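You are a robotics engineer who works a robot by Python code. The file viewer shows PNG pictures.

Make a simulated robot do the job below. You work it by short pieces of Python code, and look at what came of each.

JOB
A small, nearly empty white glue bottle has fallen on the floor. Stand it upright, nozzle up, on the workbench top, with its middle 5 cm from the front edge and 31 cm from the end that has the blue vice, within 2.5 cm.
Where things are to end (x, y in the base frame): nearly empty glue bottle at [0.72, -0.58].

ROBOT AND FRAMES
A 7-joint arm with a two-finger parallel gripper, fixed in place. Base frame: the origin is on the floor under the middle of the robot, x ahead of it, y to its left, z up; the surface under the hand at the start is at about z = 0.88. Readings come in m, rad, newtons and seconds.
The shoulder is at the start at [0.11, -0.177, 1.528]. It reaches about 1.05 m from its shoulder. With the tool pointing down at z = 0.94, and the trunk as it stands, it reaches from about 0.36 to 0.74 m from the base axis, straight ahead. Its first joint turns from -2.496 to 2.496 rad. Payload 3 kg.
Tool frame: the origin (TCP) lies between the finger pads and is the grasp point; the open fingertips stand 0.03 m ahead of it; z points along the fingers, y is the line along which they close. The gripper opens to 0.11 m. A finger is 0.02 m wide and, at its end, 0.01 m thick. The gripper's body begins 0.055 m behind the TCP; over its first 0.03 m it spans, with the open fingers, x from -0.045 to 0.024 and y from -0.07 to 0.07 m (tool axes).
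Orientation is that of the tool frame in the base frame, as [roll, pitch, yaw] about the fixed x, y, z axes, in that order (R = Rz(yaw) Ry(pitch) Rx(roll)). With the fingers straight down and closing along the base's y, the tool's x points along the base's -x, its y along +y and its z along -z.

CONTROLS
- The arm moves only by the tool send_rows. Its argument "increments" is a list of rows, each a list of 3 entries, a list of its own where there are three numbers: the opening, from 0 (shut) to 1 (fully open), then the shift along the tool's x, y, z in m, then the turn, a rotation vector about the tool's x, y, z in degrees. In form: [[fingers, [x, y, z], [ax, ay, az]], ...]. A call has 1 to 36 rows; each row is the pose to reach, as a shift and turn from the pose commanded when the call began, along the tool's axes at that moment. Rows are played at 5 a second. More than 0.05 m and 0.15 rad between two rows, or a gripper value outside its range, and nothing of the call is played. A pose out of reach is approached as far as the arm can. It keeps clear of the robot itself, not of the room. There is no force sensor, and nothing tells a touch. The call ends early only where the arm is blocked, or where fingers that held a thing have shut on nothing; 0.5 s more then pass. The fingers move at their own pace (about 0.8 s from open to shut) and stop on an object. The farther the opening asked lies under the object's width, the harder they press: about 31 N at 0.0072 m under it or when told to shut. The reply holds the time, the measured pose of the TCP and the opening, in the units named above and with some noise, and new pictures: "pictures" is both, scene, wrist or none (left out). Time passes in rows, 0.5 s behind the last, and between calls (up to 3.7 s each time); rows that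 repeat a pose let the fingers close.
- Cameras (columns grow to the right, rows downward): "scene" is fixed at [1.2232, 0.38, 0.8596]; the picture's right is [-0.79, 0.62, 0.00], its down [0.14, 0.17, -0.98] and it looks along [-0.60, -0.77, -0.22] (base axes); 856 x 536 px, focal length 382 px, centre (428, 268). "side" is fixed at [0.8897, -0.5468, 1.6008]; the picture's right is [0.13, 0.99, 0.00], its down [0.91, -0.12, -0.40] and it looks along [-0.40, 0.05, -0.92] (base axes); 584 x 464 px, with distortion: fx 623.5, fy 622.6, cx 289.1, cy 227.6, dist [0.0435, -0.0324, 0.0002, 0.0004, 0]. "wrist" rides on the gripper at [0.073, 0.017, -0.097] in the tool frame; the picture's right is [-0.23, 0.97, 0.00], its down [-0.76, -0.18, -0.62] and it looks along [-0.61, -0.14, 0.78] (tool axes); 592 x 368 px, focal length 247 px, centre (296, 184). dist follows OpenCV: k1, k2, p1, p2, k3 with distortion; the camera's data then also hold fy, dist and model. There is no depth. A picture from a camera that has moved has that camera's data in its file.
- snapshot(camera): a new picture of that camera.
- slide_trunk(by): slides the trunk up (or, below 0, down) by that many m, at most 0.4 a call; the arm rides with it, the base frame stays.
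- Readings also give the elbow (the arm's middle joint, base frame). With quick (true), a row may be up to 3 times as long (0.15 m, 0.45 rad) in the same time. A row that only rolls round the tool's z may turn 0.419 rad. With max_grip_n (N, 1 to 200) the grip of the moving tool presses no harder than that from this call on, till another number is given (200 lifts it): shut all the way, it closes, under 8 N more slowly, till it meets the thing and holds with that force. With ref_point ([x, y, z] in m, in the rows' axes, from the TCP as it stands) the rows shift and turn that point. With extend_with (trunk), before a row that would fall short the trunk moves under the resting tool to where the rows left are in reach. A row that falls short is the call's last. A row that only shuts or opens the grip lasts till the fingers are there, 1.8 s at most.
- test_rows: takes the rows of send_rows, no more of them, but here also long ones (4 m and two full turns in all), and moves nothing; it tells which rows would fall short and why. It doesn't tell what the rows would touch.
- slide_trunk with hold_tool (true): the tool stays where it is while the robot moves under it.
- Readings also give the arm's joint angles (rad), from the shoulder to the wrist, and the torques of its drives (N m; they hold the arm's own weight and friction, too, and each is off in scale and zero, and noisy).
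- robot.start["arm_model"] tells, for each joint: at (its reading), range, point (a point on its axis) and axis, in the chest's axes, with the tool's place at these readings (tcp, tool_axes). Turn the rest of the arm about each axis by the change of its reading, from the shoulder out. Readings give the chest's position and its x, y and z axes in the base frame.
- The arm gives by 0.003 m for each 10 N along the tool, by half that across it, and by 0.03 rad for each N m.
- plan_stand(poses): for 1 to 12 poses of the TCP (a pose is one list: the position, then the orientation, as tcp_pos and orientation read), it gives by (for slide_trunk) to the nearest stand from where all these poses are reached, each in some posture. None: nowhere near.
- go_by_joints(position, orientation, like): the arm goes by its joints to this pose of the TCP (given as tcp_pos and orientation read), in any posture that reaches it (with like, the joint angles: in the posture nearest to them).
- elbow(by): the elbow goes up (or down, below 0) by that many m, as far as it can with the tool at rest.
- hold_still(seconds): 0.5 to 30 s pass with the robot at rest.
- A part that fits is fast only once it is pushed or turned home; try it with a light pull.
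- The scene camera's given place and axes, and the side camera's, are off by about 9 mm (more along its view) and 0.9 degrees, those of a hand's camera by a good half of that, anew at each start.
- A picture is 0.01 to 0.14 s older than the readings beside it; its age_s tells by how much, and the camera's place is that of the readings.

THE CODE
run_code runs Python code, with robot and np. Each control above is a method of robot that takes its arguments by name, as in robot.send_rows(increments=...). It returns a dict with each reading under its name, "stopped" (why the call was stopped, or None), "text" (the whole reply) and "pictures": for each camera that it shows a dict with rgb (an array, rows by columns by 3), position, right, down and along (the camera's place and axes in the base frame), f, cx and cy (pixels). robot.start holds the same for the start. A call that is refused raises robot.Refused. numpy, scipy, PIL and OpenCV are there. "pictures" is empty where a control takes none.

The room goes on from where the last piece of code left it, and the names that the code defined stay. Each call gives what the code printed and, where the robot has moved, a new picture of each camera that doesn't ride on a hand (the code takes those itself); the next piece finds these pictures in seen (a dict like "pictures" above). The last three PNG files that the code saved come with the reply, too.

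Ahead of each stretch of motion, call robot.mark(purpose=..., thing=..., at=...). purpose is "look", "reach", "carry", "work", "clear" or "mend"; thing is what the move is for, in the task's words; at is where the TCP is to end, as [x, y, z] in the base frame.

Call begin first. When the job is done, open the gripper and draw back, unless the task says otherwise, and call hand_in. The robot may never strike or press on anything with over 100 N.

Request:
begin()

```text
The code runs in /workdir/runs/start0.
t: 0.0
tcp_pos: [0.4564, -0.6105, 1.0386]
orientation: [3.141, 0.002, -3.141]
grip_width: 0.1103
joint angles: [0.23, 0.22, 0.632, 0.295, 1.028, -0.688, -0.658]
joint torques: [0.71, 17.02, 8.24, 4.58, 0.14, 0.14, -0.1]
elbow: [0.2845, -0.4753, 1.2385]
trunk travel left (down, up): [-0.835, 0.055]
chest position: [0.0014, -0.0046, 1.4422]
chest axes: [[1.0, -0.0002, -0.0012], [0.0002, 1.0, 0.0027], [0.0012, -0.0027, 1.0]]
at 0 s; pictures: scene, side
```

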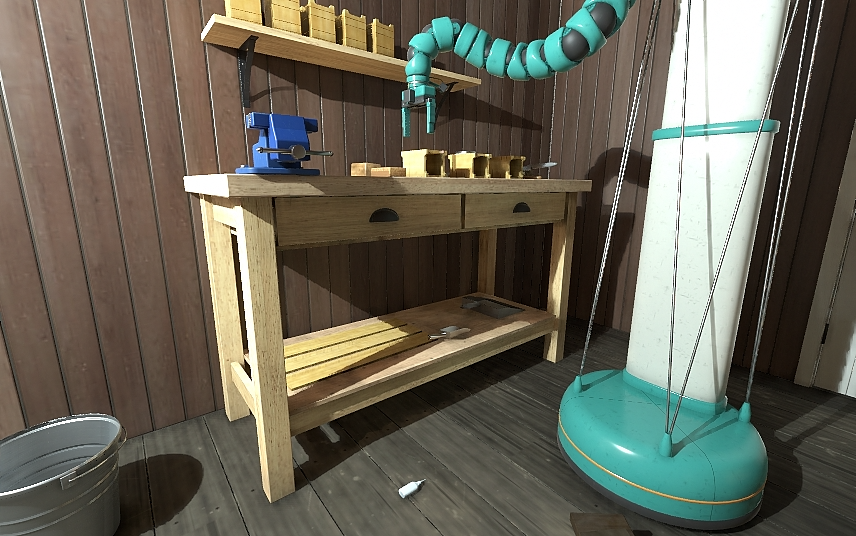

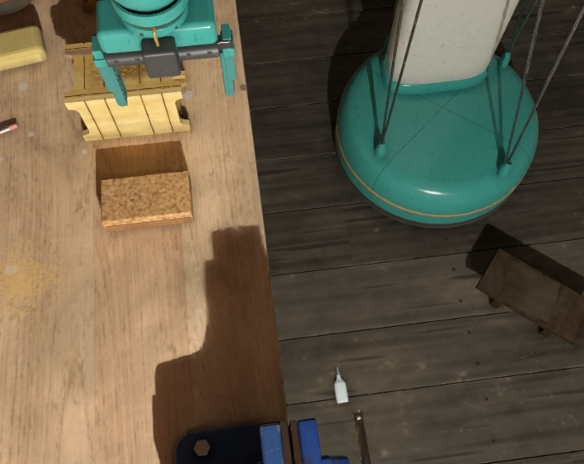

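```python
import pprint
from PIL import Image
s=robot.start
for k,v in s.items():
    if k!='pictures': print(k, ':', v)
for c,p in s['pictures'].items():
    print(c,{k:v for k,v in p.items() if k!='rgb'})
P=s['pictures']
Image.fromarray(P['scene']['rgb']).crop((380,460,450,515)).resize((980,770),Image.BICUBIC).save('a.png')
Image.fromarray(P['side']['rgb']).crop((310,355,370,415)).resize((900,900),Image.BICUBIC).save('b.png')
w=robot.snapshot(camera='wrist')
print(w['text'])
Image.fromarray(w['pictures']['wrist']['rgb']).save('c.png')
print({k:v for k,v in w['pictures']['wrist'].items() if k!='rgb'})
```

```text
stopped : None
text : t: 0.0
tcp_pos: [0.4564, -0.6105, 1.0386]
orientation: [3.141, 0.002, -3.141]
grip_width: 0.1103
joint angles: [0.23, 0.22, 0.632, 0.295, 1.028, -0.688, -0.658]
joint torques: [0.71, 17.02, 8.24, 4.58, 0.14, 0.14, -0.1]
elbow: [0.2845, -0.4753, 1.2385]
trunk travel left (down, up): [-0.835, 0.055]
chest position: [0.0014, -0.0046, 1.4422]
chest axes: [[1.0, -0.0002, -0.0012], [0.0002, 1.0, 0.0027], [0.0012, -0.0027, 1.0]]
t : 0.0
tcp_pos : [0.4564, -0.6105, 1.0386]
orientation : [3.141, 0.002, -3.141]
grip_width : 0.1103
joint angles : [0.23, 0.22, 0.632, 0.295, 1.028, -0.688, -0.658]
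joint torques : [0.71, 17.02, 8.24, 4.58, 0.14, 0.14, -0.1]
elbow : [0.2845, -0.4753, 1.2385]
trunk travel left (down, up) : [-0.835, 0.055]
chest position : [0.0014, -0.0046, 1.4422]
chest axes : [[1.0, -0.0002, -0.0012], [0.0002, 1.0, 0.0027], [0.0012, -0.0027, 1.0]]
arm_model : {'at': [0.23126, 0.21939, 0.63268, 0.29496, 1.0287, -0.68749, -0.65764], 'range': [[-2.46091, 2.46091], [-0.41888, 0.64577], [-0.62832, 0.62832], [-0.29671, 0.64577], [-2.86234, 2.86234], [-0.68068, 0.68068], [-3.00197, 3.00197]], 'point': [[0.1082, -0.173, 0.0857], [0.1492, -0.1832, -0.1218], [0.2106, -0.2374, -0.2146], [0.2831, -0.4729, -0.2023], [0.3284, -0.5078, -0.1713], [0.453, -0.6042, -0.2055], [0.4532, -0.6045, -0.2655]], 'axis': [[0.0012, -0.0027, -1.0], [-0.6876, -2.9201, 0.0072], [-1.5384, 0.3592, -1.2265], [-2.5512, -0.628, 3.0161], [0.6962, -0.5363, 0.4772], [-1.834, -2.3741, 0.0071], [0.0032, -0.0055, -1.0]], 'slides': [False, False, False, False, False, False, False], 'tcp': [0.4537, -0.6052, -0.4005], 'tool_axes': [[-1.0, 0.0002, -0.0032], [0.0002, 1.0, -0.0055], [0.0032, -0.0055, -1.0]]}
scene {'position': array([1.2232, 0.38  , 0.8596]), 'right': array([-0.7856,  0.6187,  0.    ]), 'down': array([ 0.1366,  0.1734, -0.9753]), 'along': array([-0.6034, -0.7662, -0.2207]), 'f': 382.5, 'cx': 428.0, 'cy': 268.0, 'age_s': 0.099}
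wrist {'position': array([ 0.383 , -0.5939,  1.1339]), 'right': array([ 2.267e-01,  9.740e-01, -8.000e-04]), 'down': array([ 0.7621, -0.1769,  0.6229]), 'along': array([ 0.6066, -0.1419, -0.7823]), 'f': 246.9, 'cx': 296.0, 'cy': 184.0, 'age_s': 0.05}
side {'position': array([ 0.8897, -0.5468,  1.6008]), 'right': array([0.133 , 0.9911, 0.    ]), 'down': array([ 0.9083, -0.1219, -0.4001]), 'along': array([-0.3966,  0.0532, -0.9165]), 'f': 623.5, 'cx': 289.1, 'cy': 227.6, 'fy': 622.6, 'dist': array([ 0.0435, -0.0324,  0.0002,  0.0004,  0.    ]), 'model': 'radial', 'age_s': 0.057}
taken
{'position': array([ 0.383 , -0.5939,  1.1339]), 'right': array([ 2.267e-01,  9.740e-01, -8.000e-04]), 'down': array([ 0.7621, -0.1769,  0.6229]), 'along': array([ 0.6066, -0.1419, -0.7823]), 'f': 246.9, 'cx': 296.0, 'cy': 184.0, 'age_s': 0.05}
at 0 s; pictures: a.png, b.png, c.png
```

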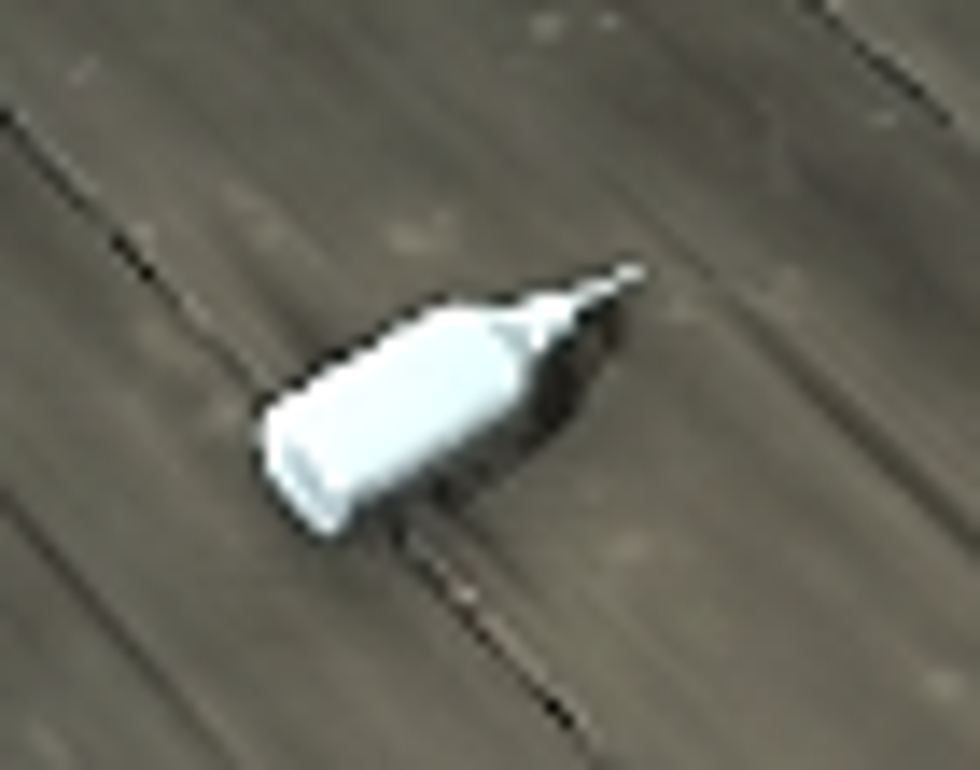

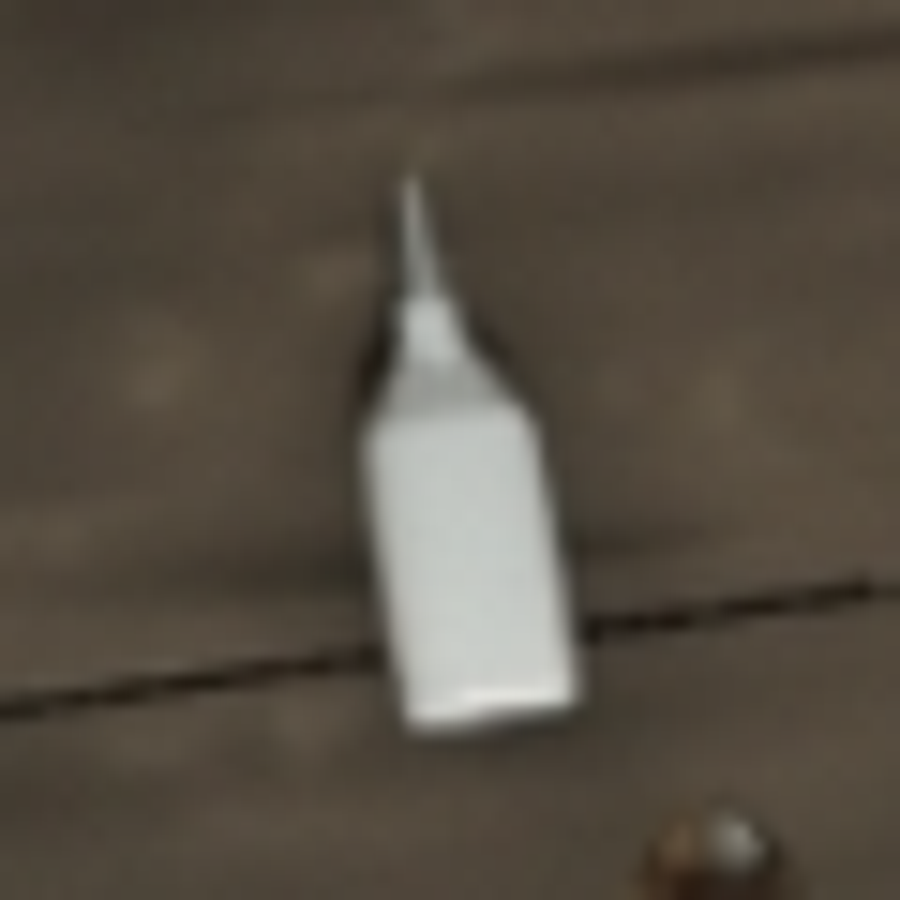

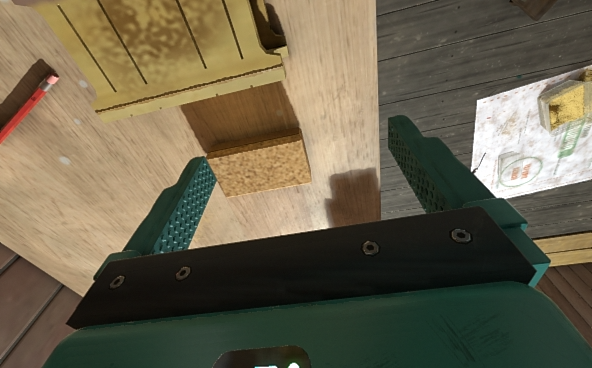

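```python
import cv2
from scipy.spatial.transform import Rotation as Rot
np.set_printoptions(precision=4,suppress=True,linewidth=150)
def ray(p,u,v):
    if 'dist' in p:
        K=np.array([[p['f'],0,p['cx']],[0,p['fy'],p['cy']],[0,0,1]])
        x,y=cv2.undistortPoints(np.array([[[u,v]]],float),K,np.array(p['dist']))[0,0]
    else: x,y=(u-p['cx'])/p['f'],(v-p['cy'])/p['f']
    d=x*np.array(p['right'])+y*np.array(p['down'])+np.array(p['along'])
    return np.array(p['position']),d/np.linalg.norm(d)
def onz(p,u,v,z):
    o,d=ray(p,u,v); return o+d*(z-o[2])/d[2]
def proj(p,X):
    X=np.array(X,float)-p['position']; x,y,z=X@p['right'],X@p['down'],X@p['along']
    if 'dist' in p:
        K=np.array([[p['f'],0,p['cx']],[0,p['fy'],p['cy']],[0,0,1]])
        return cv2.projectPoints(np.array([[x,y,z]]),np.zeros(3),np.zeros(3),K,np.array(p['dist']))[0][0,0]
    return np.array([p['cx']+p['f']*x/z,p['cy']+p['f']*y/z])
def tri(*rs):
    A=np.zeros((3,3));b=np.zeros(3)
    for o,d in rs:
        M=np.eye(3)-np.outer(d,d);A+=M;b+=M@o
    X=np.linalg.solve(A,b)
    return X,[np.linalg.norm(np.cross(X-o,d)) for o,d in rs]
S,D=P['scene'],P['side']
sc=lambda u,v:(380+u/14-.5,460+v/14-.5)
sd=lambda u,v:(310+u/15-.5,355+v/15-.5)
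print('tip',tri(ray(S,*sc(645,268)),ray(D,*sd(410,172))))
print('bottom',tri(ray(S,*sc(300,480)),ray(D,*sd(493,715))))
for z in (0.01,):
  for nm,a in dict(tip=(645,268),b=(298,480),b1=(265,420),b2=(335,530),s1=(445,305),s2=(525,390)).items(): print('S',nm,onz(S,*sc(*a),z))
  for nm,a in dict(tip=(410,172),b=(493,718),b1=(408,728),b2=(580,705),s1=(365,430),s2=(533,410)).items(): print('D',nm,onz(D,*sd(*a),z))
print('edge')
for a in [(236,0),(260,200),(283,400)]: print(onz(D,*a,0.88))
for nm,a in dict(blk1=(102,226),blk2=(193,218),vice1=(176,440),vice2=(260,428)).items(): print(nm,onz(D,*a,0.88))
print(proj(D,[.72,-.58,.88]),proj(S,[.72,-.58,.88]))
for nm,a in dict(leg=(272,503),leg1=(295,492),leg2=(552,363),leg3=(232,421),base=(560,450),base2=(600,500),base3=(680,532),bucket=(110,535),stool=(572,515)).items(): print(nm,onz(S,*a,0))
for a in [(337,130),(440,227),(538,130),(476,288),(500,250),(575,342)]: print(a,onz(D,*a,0.1))
Image.fromarray(S['rgb']).resize((1712,1072),Image.BICUBIC).save('a.png')
Image.fromarray(D['rgb']).resize((1168,928),Image.BICUBIC).save('b.png')
```

```text
tip (array([ 0.6069, -0.3907, -0.0106]), [np.float64(0.015305582615277773), np.float64(0.015305582615277327)])
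bottom (array([ 0.6969, -0.3909, -0.0126]), [np.float64(0.014863481392666933), np.float64(0.014863481392667119)])
S tip [ 0.6366 -0.3764  0.01  ]
S b [ 0.7251 -0.3751  0.01  ]
S b1 [ 0.7218 -0.3919  0.01  ]
S b2 [ 0.7264 -0.3604  0.01  ]
S s1 [ 0.6755 -0.394   0.01  ]
S s2 [ 0.6759 -0.3656  0.01  ]
D tip [ 0.5968 -0.3856  0.01  ]
D b [ 0.6866 -0.3868  0.01  ]
D b1 [ 0.6864 -0.4009  0.01  ]
D b2 [ 0.6865 -0.3722  0.01  ]
D s1 [ 0.638  -0.4001  0.01  ]
D s2 [ 0.6384 -0.3718  0.01  ]
edge
[ 0.1995 -0.5342  0.88  ]
[ 0.5344 -0.5369  0.88  ]
[ 0.7864 -0.5399  0.88  ]
blk1 [ 0.5443 -0.7381  0.88  ]
blk2 [ 0.5484 -0.624   0.88  ]
vice1 [ 0.8126 -0.6612  0.88  ]
vice2 [ 0.8126 -0.5689  0.88  ]
[241.3926 346.3962] [354.5676 173.6958]
leg [ 1.0145 -0.5762  0.    ]
leg1 [ 0.9516 -0.575   0.    ]
leg2 [-0.3071 -0.5903  0.    ]
leg3 [ 1.0174 -1.0468  0.    ]
base [ 0.207  -0.2102  0.    ]
base2 [ 0.2985 -0.0251  0.    ]
base3 [ 0.2358  0.1502 -0.    ]
bucket [ 1.3615 -0.7256  0.    ]
stool [ 0.4036 -0.0458  0.    ]
(337, 130) [-0.0394 -0.2861  0.1   ]
(440, 227) [ 0.2911 -0.0676  0.1   ]
(538, 130) [0.037  0.2701 0.1   ]
(476, 288) [ 0.4667 -0.0169  0.1   ]
(500, 250) [0.3748 0.0698 0.1   ]
(575, 342) [0.6306 0.1833 0.1   ]
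at 0 s; pictures: a.png, b.png
```

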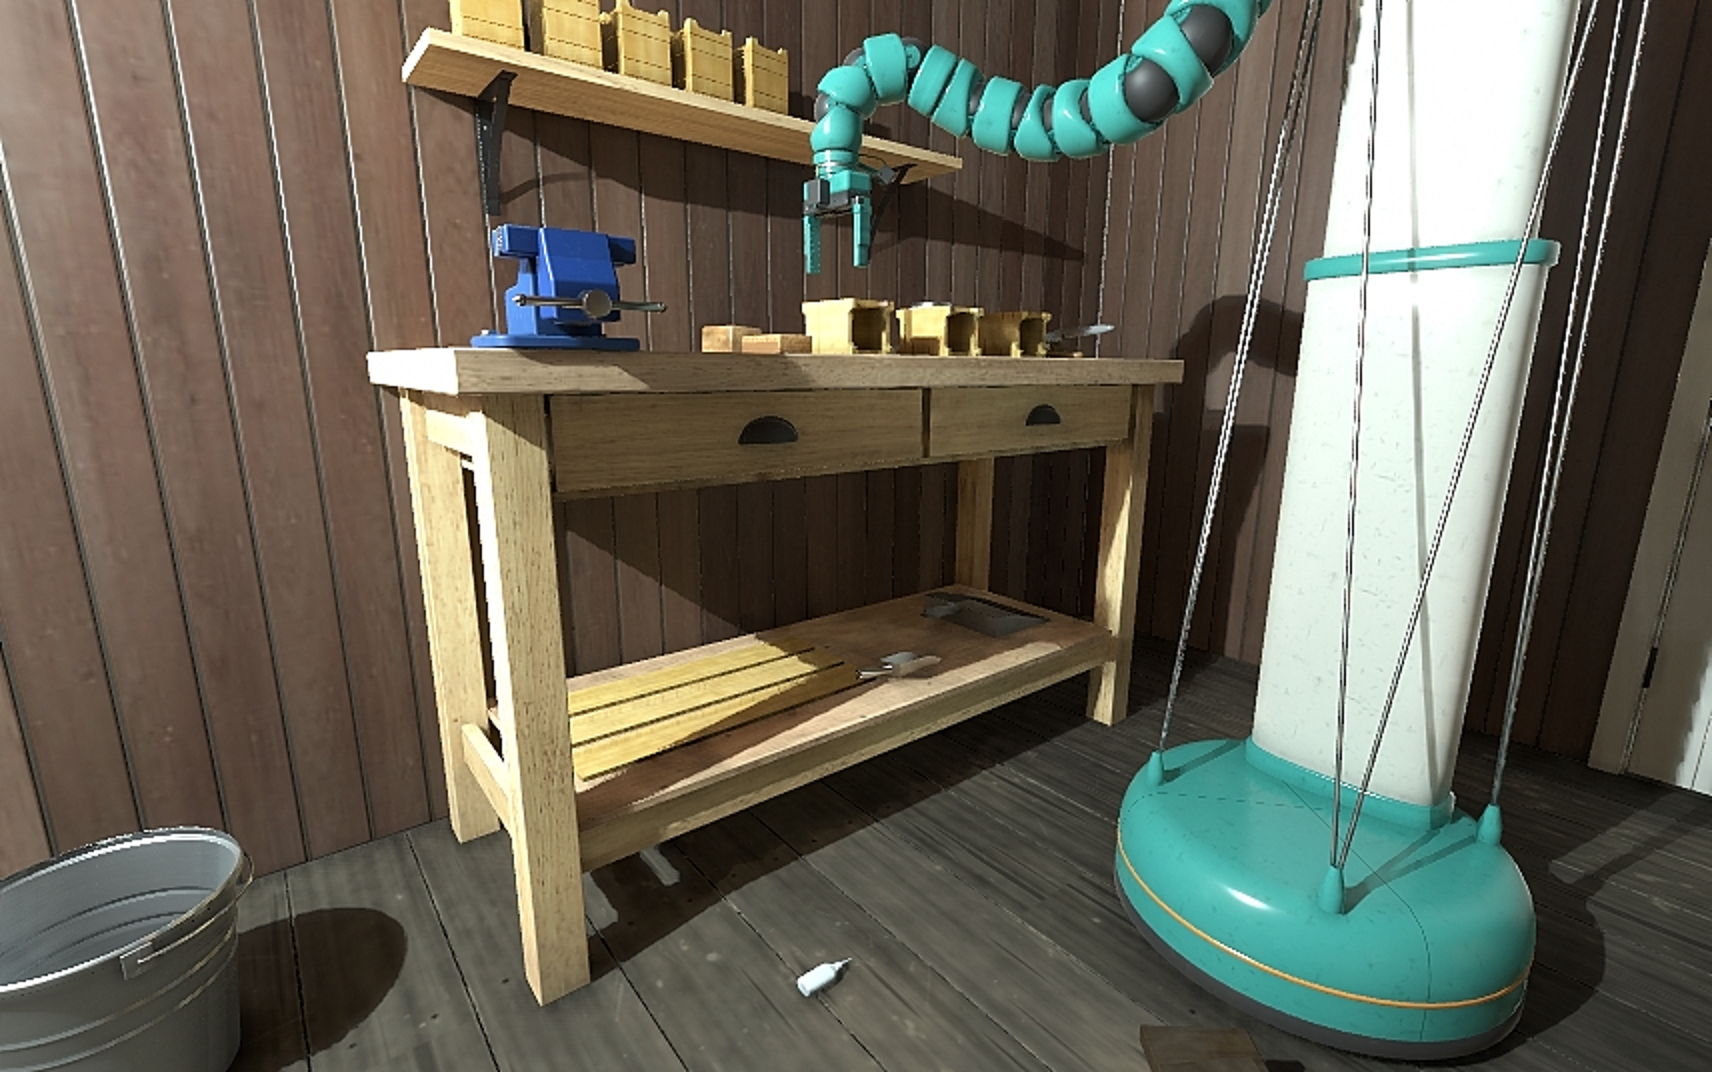

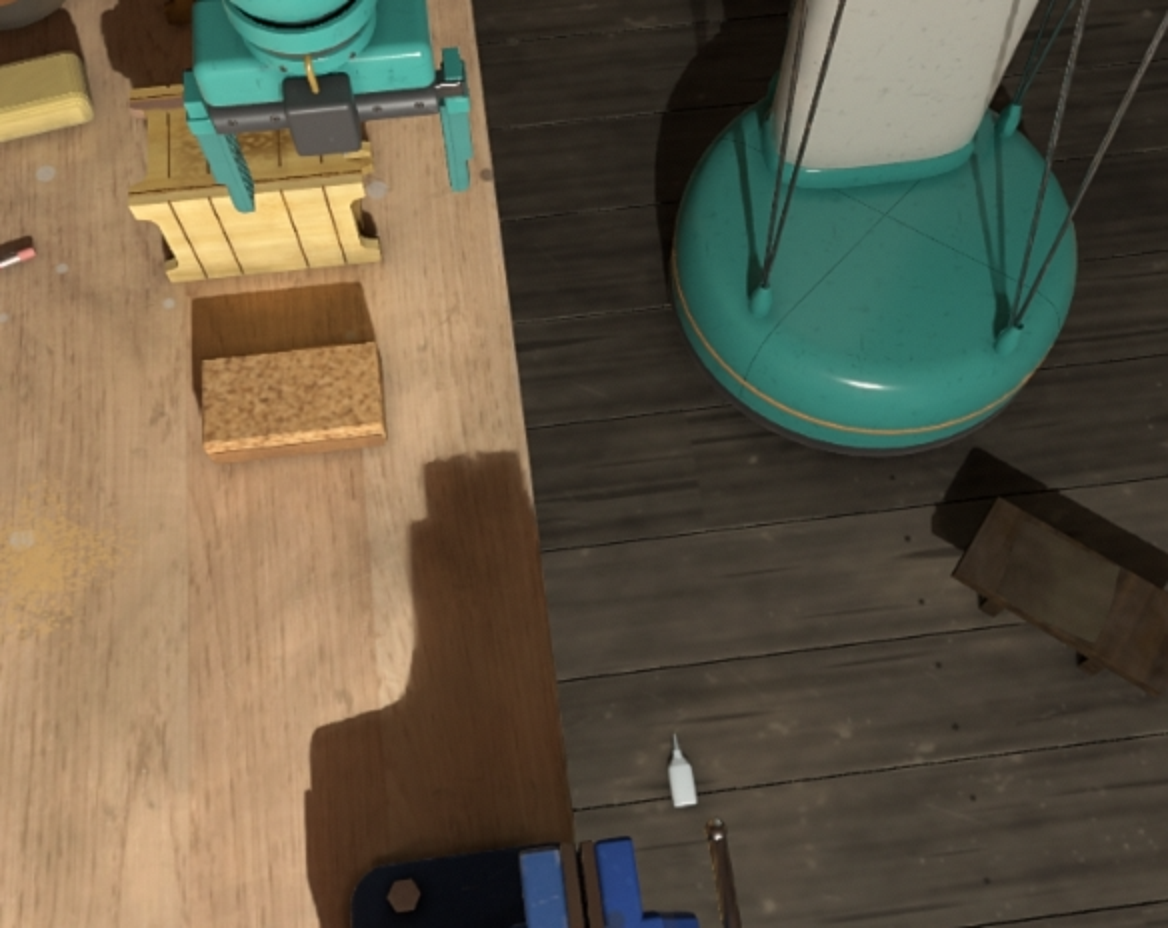

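```python
R0=np.diag([-1.,1,-1])
def Rt(pitch,yaw):
    # tool leaned outwards by pitch from straight down, then turned by yaw; camera under the tool
    return (Rot.from_euler('z',yaw,degrees=True)*Rot.from_euler('y',-pitch,degrees=True)).as_matrix()@R0
Z180=np.diag([-1.,-1,1])
def pose(p,R): return [float(x) for x in p]+[float(x) for x in Rot.from_matrix(R).as_euler('xyz')]
for a in (0,15,25,30,35,45):
    r=robot.plan_stand(poses=[pose([.67,-.385,.035],Rt(a,0)),pose([.65,-.385,.15],Rt(a,0))])
    print('grasp',a,r['text'])
for a in (15,25,35):
  for yaw in (0,-30,-45,-60,-75,-90,-120):
    r=robot.plan_stand(poses=[pose([.71,-.565,.92],Rt(90-a,yaw)@Z180)])
    print('place',a,yaw,r['text'])
Image.fromarray(S['rgb']).crop((385,10,475,145)).resize((720,1080),Image.BICUBIC).save('a.png')
Image.fromarray(w['pictures']['wrist']['rgb']).resize((1776,1104),Image.BICUBIC).save('b.png')
```

```text
grasp 0 by: -0.8
grasp 15 by: -0.8
grasp 25 by: -0.8
grasp 30 by: -0.8
grasp 35 by: -0.8
grasp 45 by: -0.8
place 15 0 by: -0.2
place 15 -30 by: -0.2
place 15 -45 by: -0.2
place 15 -60 by: -0.2
place 15 -75 by: -0.2
place 15 -90 by: -0.3
place 15 -120 by: None
place 25 0 by: -0.2
place 25 -30 by: -0.1
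place 25 -45 by: -0.1
place 25 -60 by: -0.2
place 25 -75 by: -0.2
place 25 -90 by: -0.3
place 25 -120 by: None
place 35 0 by: -0.2
place 35 -30 by: -0.1
place 35 -45 by: -0.1
place 35 -60 by: -0.2
place 35 -75 by: -0.2
place 35 -90 by: -0.3
place 35 -120 by: None
at 0 s; pictures: scene, side, a.png, b.png
```

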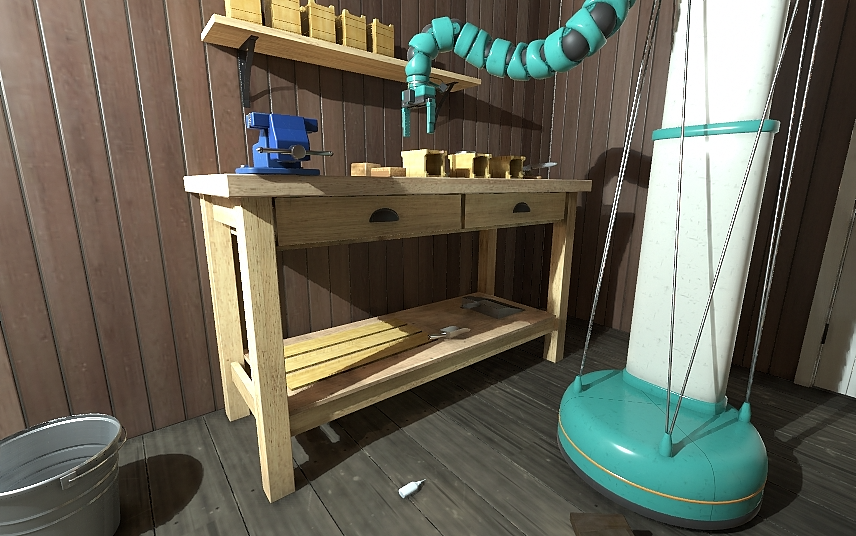

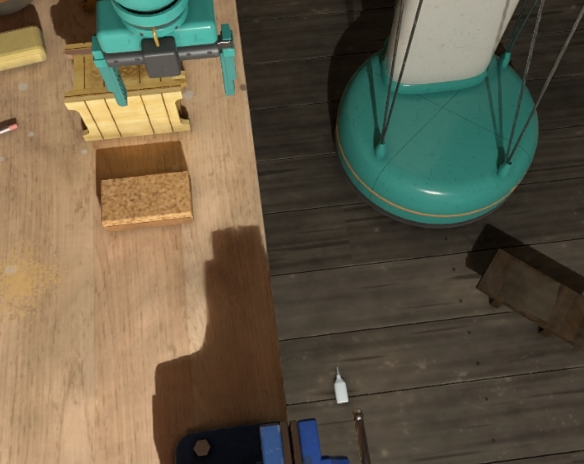

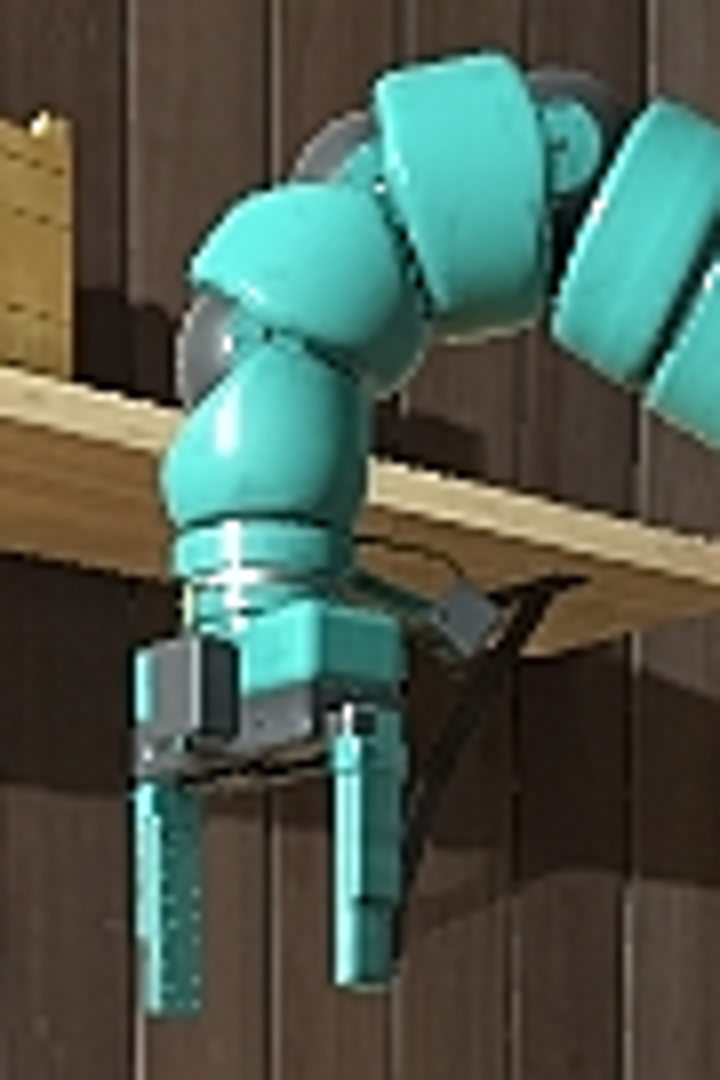

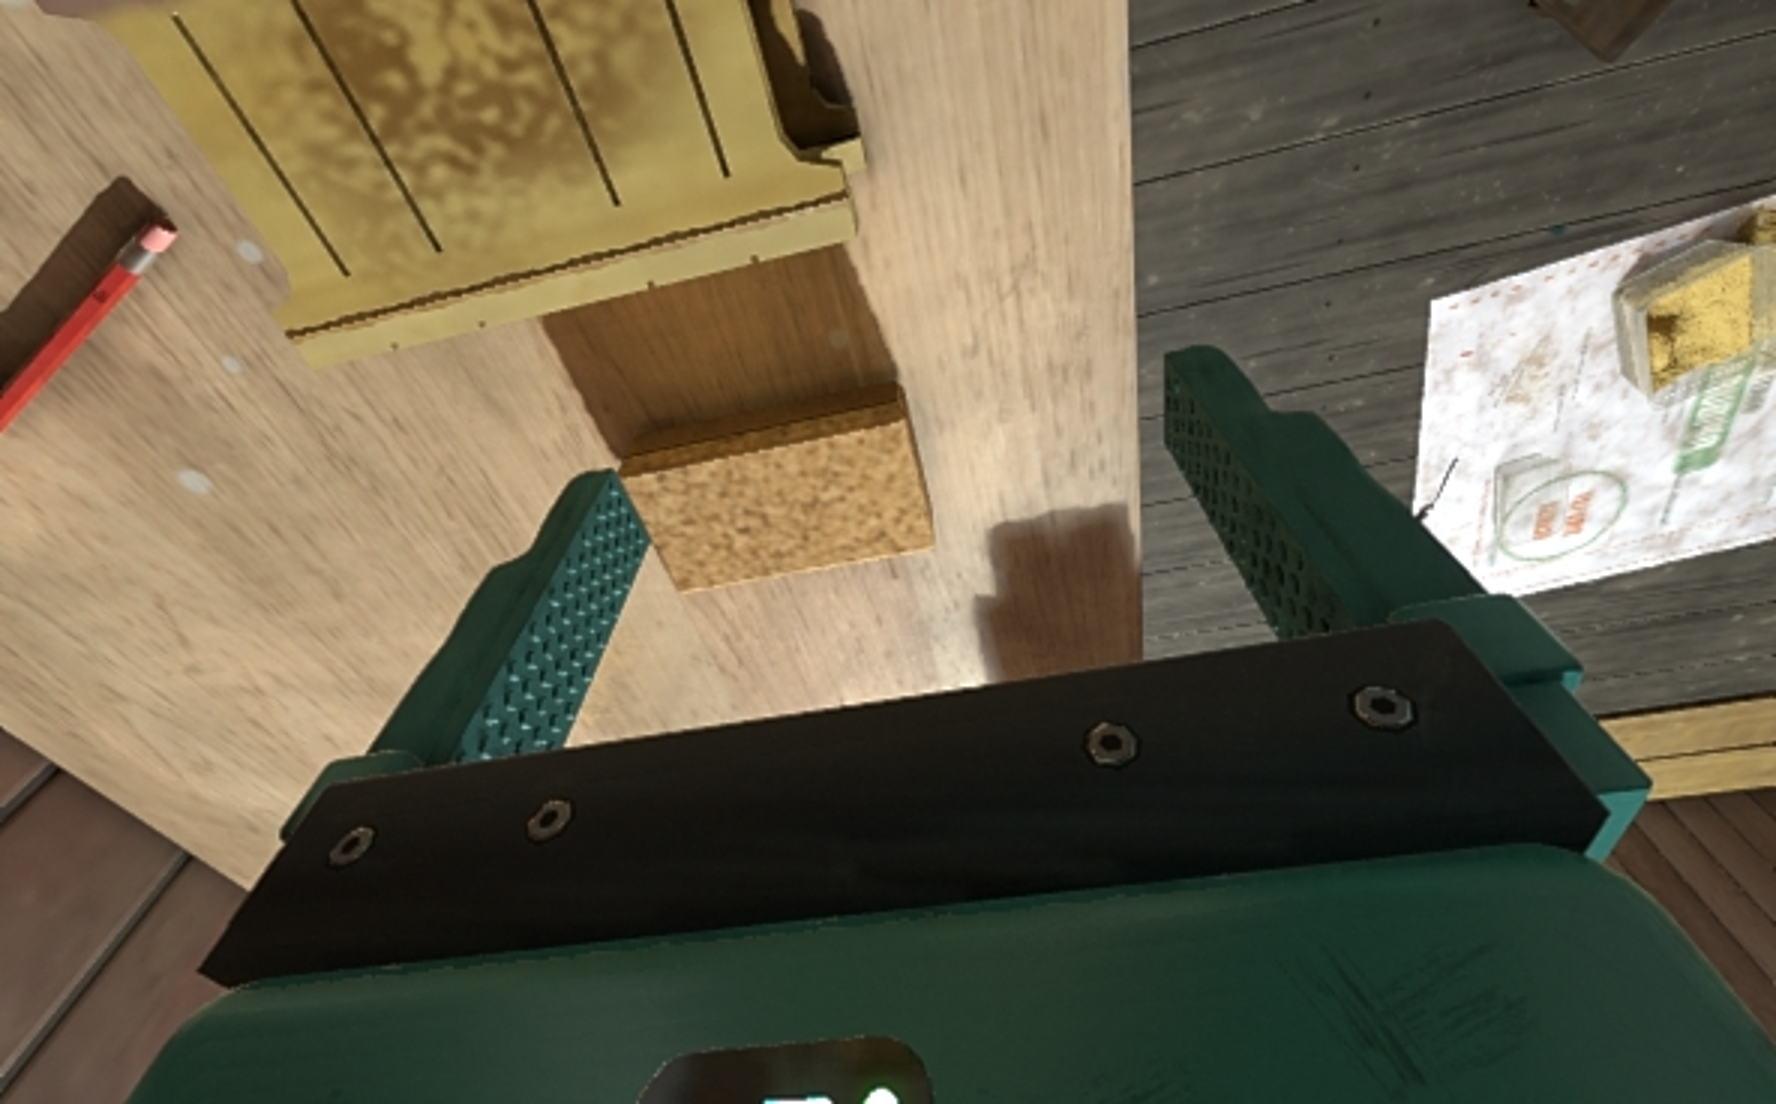

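```python
from scipy.spatial.transform import Slerp
from scipy.interpolate import CubicSpline
def cur(r): return np.array(r['tcp_pos']),Rot.from_euler('xyz',r['orientation']).as_matrix()
def mkrows(p0,Rs,poses):
    rows=[]
    for g,p,R in poses:
        rows.append([float(g),[float(x) for x in Rs.T@(np.array(p)-p0)],[float(x) for x in Rot.from_matrix(Rs.T@R).as_rotvec(degrees=True)]])
    return rows
def ease(n):
    t=np.arange(1,n+1)/n
    return 0.35*t+0.65*(3*t**2-2*t**3)
def bez(pts,t):
    pts=[np.array(p,float) for p in pts]
    while len(pts)>1: pts=[a*(1-t)+b*t for a,b in zip(pts[:-1],pts[1:])]
    return pts[0]
def seg(pts,Ra,Rb,ga,gb,n):
    sl=Slerp([0,1],Rot.from_matrix([Ra,Rb]))
    return [(ga+(gb-ga)*t,bez(pts,t),sl(min(t,1)).as_matrix()) for t in ease(n)]
def steps(p0,Rs,poses):
    ps=[p0]+[p for _,p,_ in poses];Rr=[Rs]+[R for _,_,R in poses]
    return max(np.linalg.norm(a-b) for a,b in zip(ps[:-1],ps[1:])),max(Rot.from_matrix(a.T@b).magnitude() for a,b in zip(Rr[:-1],Rr[1:]))
p0,Rs=cur(s)
Rg=Rt(30,0)
pre=np.array([0.61,-0.38,0.95])
A=seg([p0,[0.52,-0.40,1.05],pre],Rs,Rg,1,0.6,12)
print(steps(p0,Rs,A))
B=seg([pre,[0.665,-0.385,0.834]],Rg,Rg,.6,.6,4)
print(robot.test_rows(increments=mkrows(p0,Rs,A+B))['text'])
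for yaw in (-30,-45,-60):
  Rp=Rt(60,yaw)@Z180
  for tr in (0.1,0.2):
    C=seg([[0.665,-0.385,0.834],[0.665,-0.385,0.9]],Rg,Rg,.6,.6,1)+seg([[0.665,-0.385,0.9],[0.66,-0.39,0.98+tr]],Rg,Rp,.6,.6,10)+seg([[0.66,-0.39,0.98+tr],[0.705,-0.565,0.98+tr],[0.705,-0.565,0.915+tr]],Rp,Rp,.6,.6,4)
    print(yaw,tr,np.degrees(Rot.from_matrix(Rg.T@Rp).as_rotvec()),robot.test_rows(increments=mkrows(p0,Rs,A+B+C))['text'])
```

```text
(np.float64(0.0347526913090923), 0.05720088322082427)
every row is in reach
-30 0.1 [  40.4099   29.5821 -150.8116] every row is in reach
-30 0.2 [  40.4099   29.5821 -150.8116] every row is in reach
-45 0.1 [  36.91     41.7693 -137.7499] every row is in reach
-45 0.2 [  36.91     41.7693 -137.7499] every row is in reach
-60 0.1 [  33.209    52.3822 -123.9377] every row is in reach
-60 0.2 [  33.209    52.3822 -123.9377] every row is in reach
at 0 s; pictures: scene, side
```

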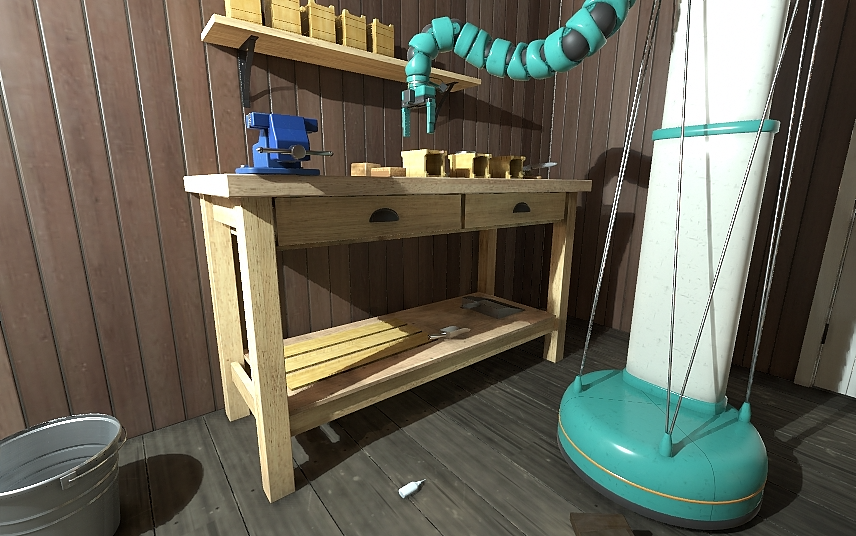

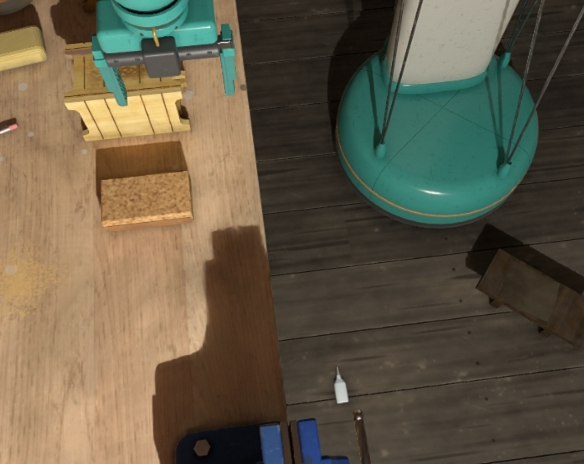

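```python
pre=np.array([0.595,-0.38,0.94])
A=seg([p0,[0.52,-0.40,1.05],pre],Rs,Rg,1,0.6,11)
print(steps(p0,Rs,A))
robot.mark(purpose='reach',thing='glue bottle',at=[0.665,-0.385,0.034])
r=robot.send_rows(increments=mkrows(p0,Rs,A),pictures='wrist')
print(r['text'])
W1=r['pictures']['wrist']
Image.fromarray(W1['rgb']).save('a.png')
```

```text
(np.float64(0.03776484980288819), 0.06270168121214836)
t: 3.7
tcp_pos: [0.5927, -0.3804, 0.9411]
orientation: [-3.138, 0.52, -3.139]
grip_width: 0.065
joint angles: [0.192, 0.051, 0.503, 0.463, 1.03, -0.449, 0.054]
joint torques: [0.85, 15.14, 4.41, 5.71, 0.19, 0.55, -0.06]
elbow: [0.2604, -0.386, 1.1202]
joints allow a turn about the tool's z of: [4.014, -2.967]
trunk travel left (down, up): [-0.835, 0.055]
chest position: [0.0022, -0.0034, 1.443]
chest axes: [[1.0, 0.0, -0.001], [0.0, 1.0, 0.0021], [0.001, -0.0021, 1.0]]
at 4 s; pictures: scene, side, a.png
```

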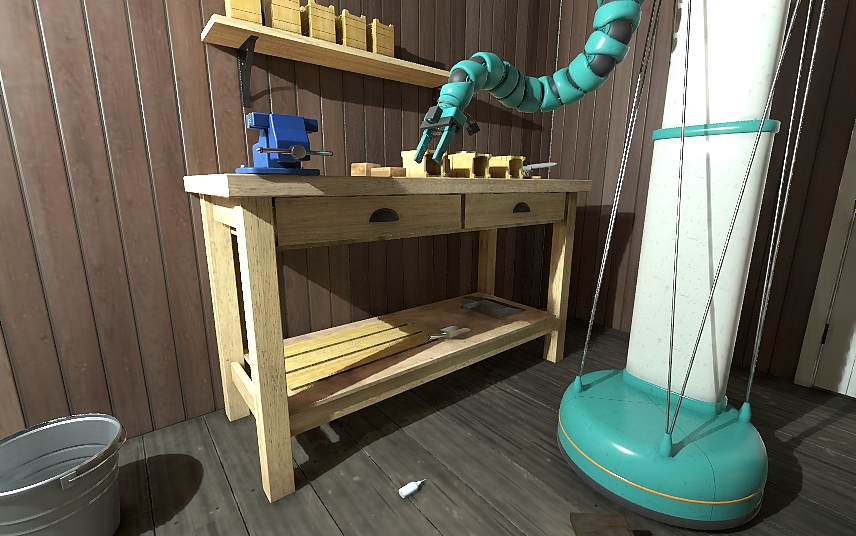

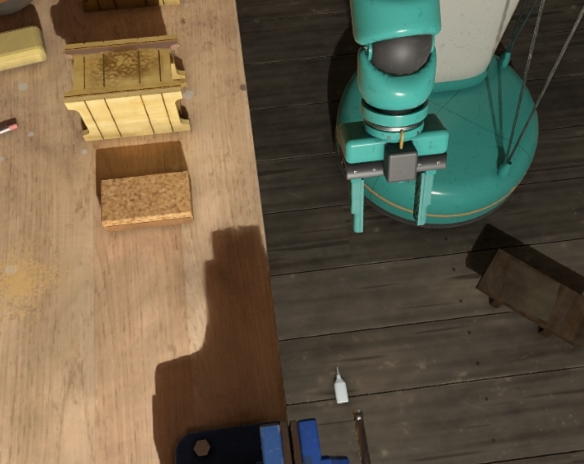

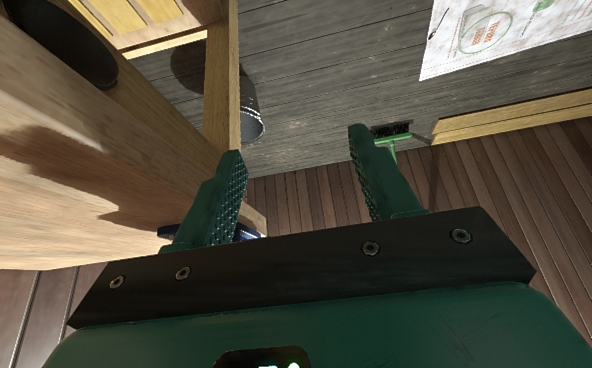

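```python
cal=[(r,seen)]
r=robot.slide_trunk(by=-0.4); print(r['text'])
if r['stopped'] is None:
    r=robot.slide_trunk(by=-0.4); print(r['text'])
W2=robot.snapshot(camera='wrist')['pictures']['wrist']
Image.fromarray(W2['rgb']).resize((1776,1104),Image.BICUBIC).save('a.png')
print({k:v for k,v in W2.items() if k!='rgb'})
```

```text
t: 8.9
tcp_pos: [0.5939, -0.3806, 0.5413]
orientation: [-3.14, 0.52, -3.139]
grip_width: 0.065
joint angles: [0.194, 0.051, 0.501, 0.463, 1.026, -0.449, 0.049]
joint torques: [0.32, 15.5, 4.21, 5.15, 0.0, 0.53, -0.08]
elbow: [0.2574, -0.3874, 0.7236]
trunk travel left (down, up): [-0.435, 0.455]
chest position: [0.0025, -0.002, 1.0445]
chest axes: [[1.0, 0.0, -0.0011], [0.0, 1.0, 0.0021], [0.0011, -0.0021, 1.0]]
t: 13.6
tcp_pos: [0.5929, -0.3784, 0.191]
orientation: [-3.14, 0.52, -3.139]
grip_width: 0.065
joint angles: [0.19, 0.051, 0.503, 0.463, 1.03, -0.449, 0.049]
joint torques: [0.24, 16.34, 4.65, 5.83, 0.03, 0.48, -0.06]
elbow: [0.2582, -0.3887, 0.3723]
out of reach, approached as far as the arm can: row 1 (row 1: the arm would meet the robot's body; short by 0.049 m and 0.0 rad)
trunk travel left (down, up): [-0.084, 0.806]
chest position: [0.0003, -0.0009, 0.6935]
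chest axes: [[1.0, 0.0, -0.0011], [0.0, 1.0, 0.0021], [0.0011, -0.0021, 1.0]]
{'position': array([ 0.4802, -0.3632,  0.2377]), 'right': array([0.1966, 0.9743, 0.1098]), 'down': array([ 0.3521, -0.1746,  0.9195]), 'along': array([ 0.9151, -0.1421, -0.3774]), 'f': 246.9, 'cx': 296.0, 'cy': 184.0, 'age_s': 0.046}
at 14 s; pictures: scene, side, a.png
```

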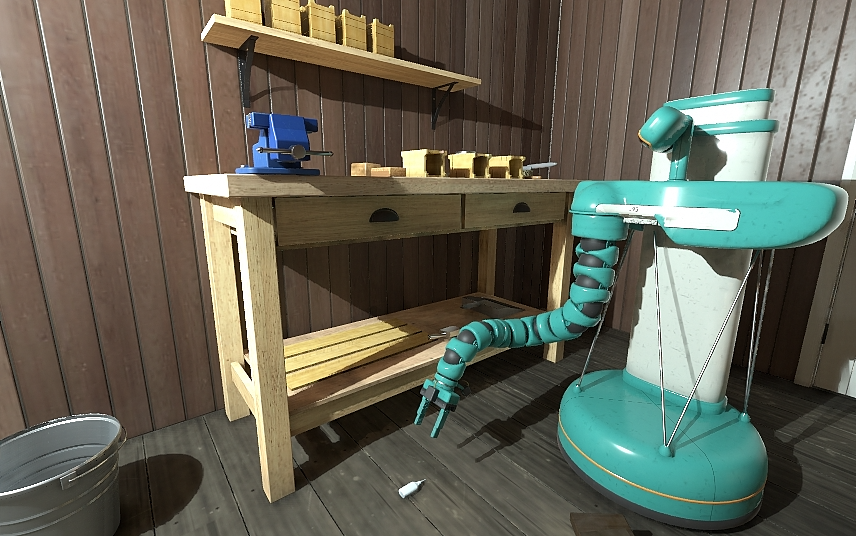

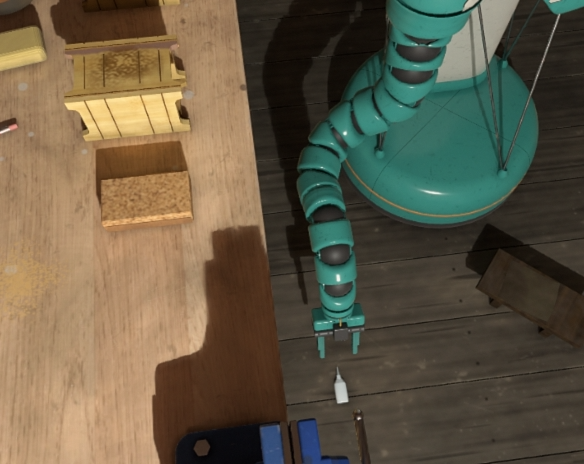

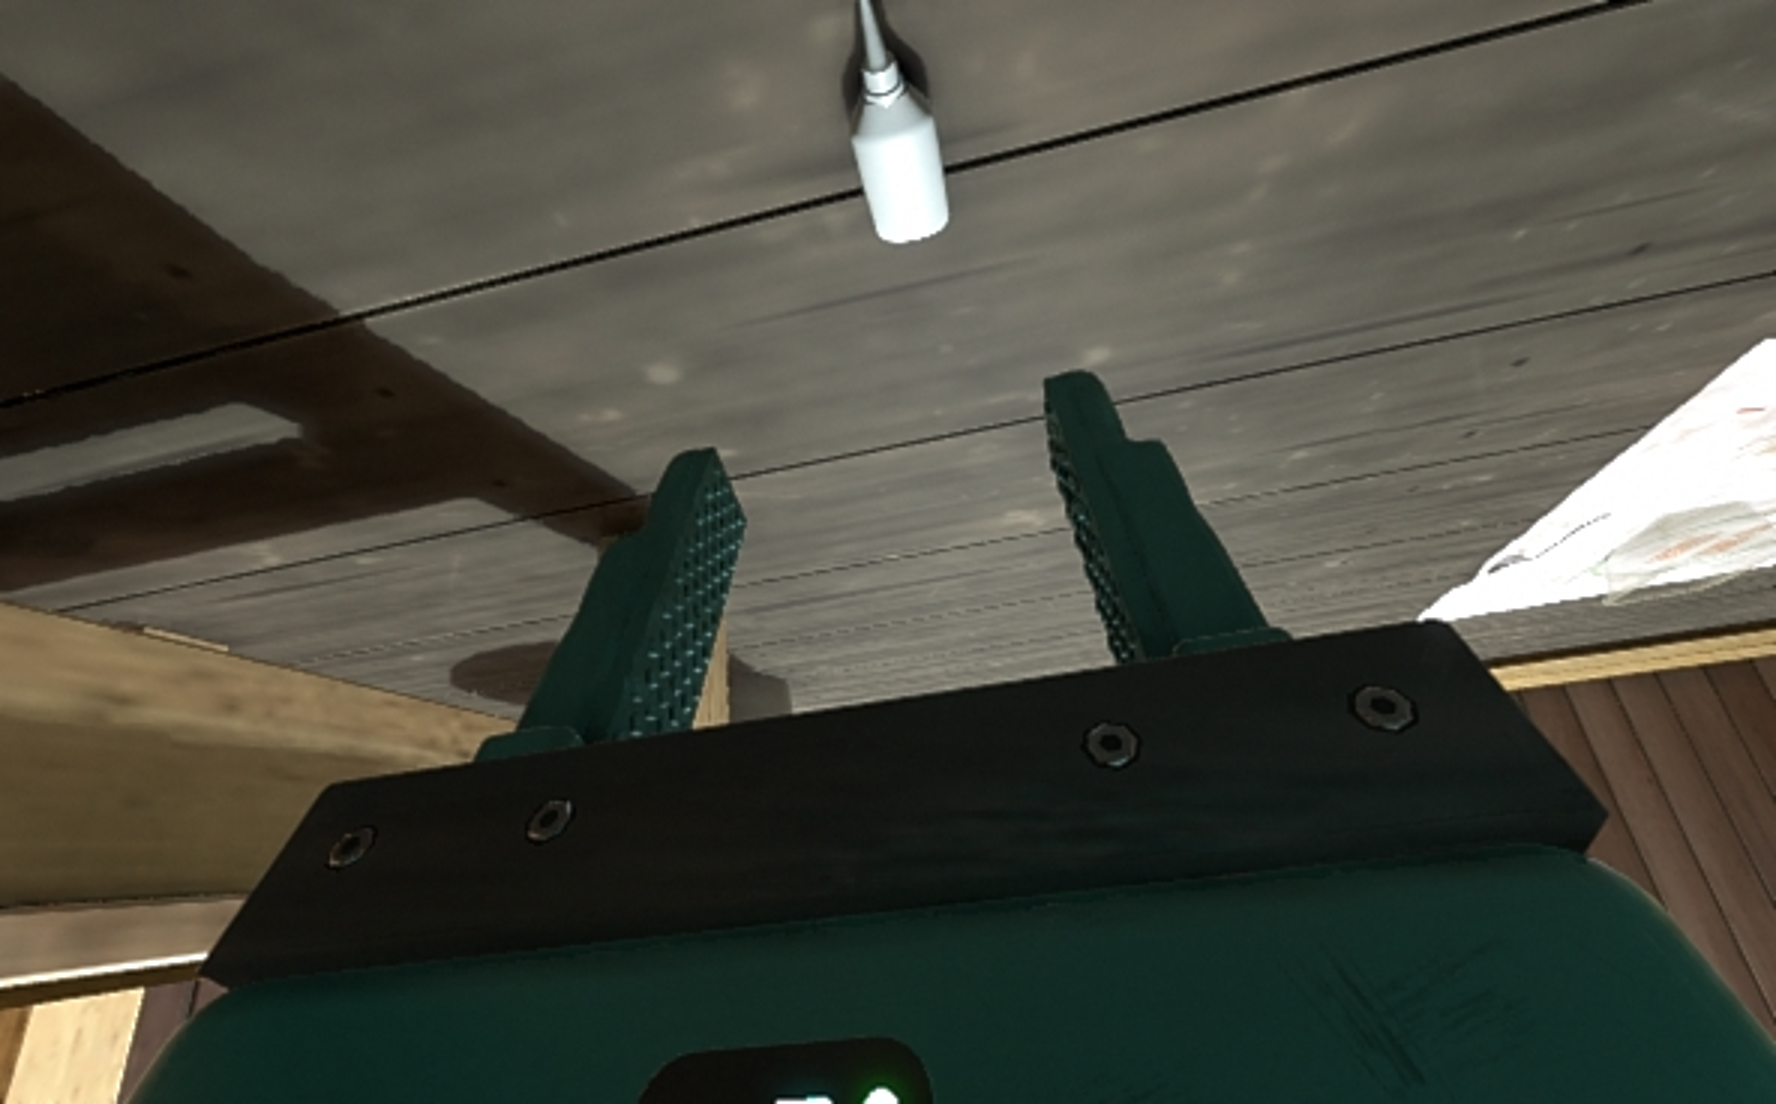

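```python
cal.append((r,seen))
w3=lambda u,v:((u+.5)/3-.5,(v+.5)/3-.5)
p1,R1=cur(r)
for y in (-1,1):
  for x in (.01,-.01):
    print(y,x,(proj(W2,p1+R1@[x,y*.0325,.03])+.5)*3-.5,(proj(w['pictures']['wrist'],p0+Rs@[x,y*.055,.03])+.5)*3-.5)
for z in (.009,.014):
  for nm,a in dict(bl=(877,233),br=(948,218),sl=(852,140),sr=(935,118),cap=(880,78),noz=(865,5)).items(): print(z,nm,onz(W2,*w3(*a),z))
B=seg([p1,[0.66,-0.388,0.034]],R1,Rg,.6,.6,8)
print(robot.test_rows(increments=mkrows(p1,R1,B))['text'])
Image.fromarray(W2['rgb']).crop((260,0,340,90)).resize((960,1080),Image.BICUBIC).save('a.png')
```

```text
-1 0.01 [727.3526 444.8003] [610.1945 467.0335]
-1 -0.01 [761.2687 525.0093] [652.6292 544.7664]
1 0.01 [1061.8415  374.737 ] [1182.3277  346.6877]
1 -0.01 [1070.4501  465.747 ] [1181.0553  443.1192]
0.009 bl [ 0.704  -0.3875  0.009 ]
0.009 br [ 0.7051 -0.359   0.009 ]
0.009 sl [ 0.6612 -0.3871  0.009 ]
0.009 sr [ 0.6612 -0.3579  0.009 ]
0.009 cap [ 0.6424 -0.3731  0.009 ]
0.009 noz [ 0.6199 -0.3728  0.009 ]
0.014 bl [ 0.6991 -0.387   0.014 ]
0.014 br [ 0.7002 -0.3591  0.014 ]
0.014 sl [ 0.6573 -0.3865  0.014 ]
0.014 sr [ 0.6572 -0.3581  0.014 ]
0.014 cap [ 0.6389 -0.3729  0.014 ]
0.014 noz [ 0.6168 -0.3726  0.014 ]
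every row is in reach
at 14 s; pictures: scene, side, a.png
```

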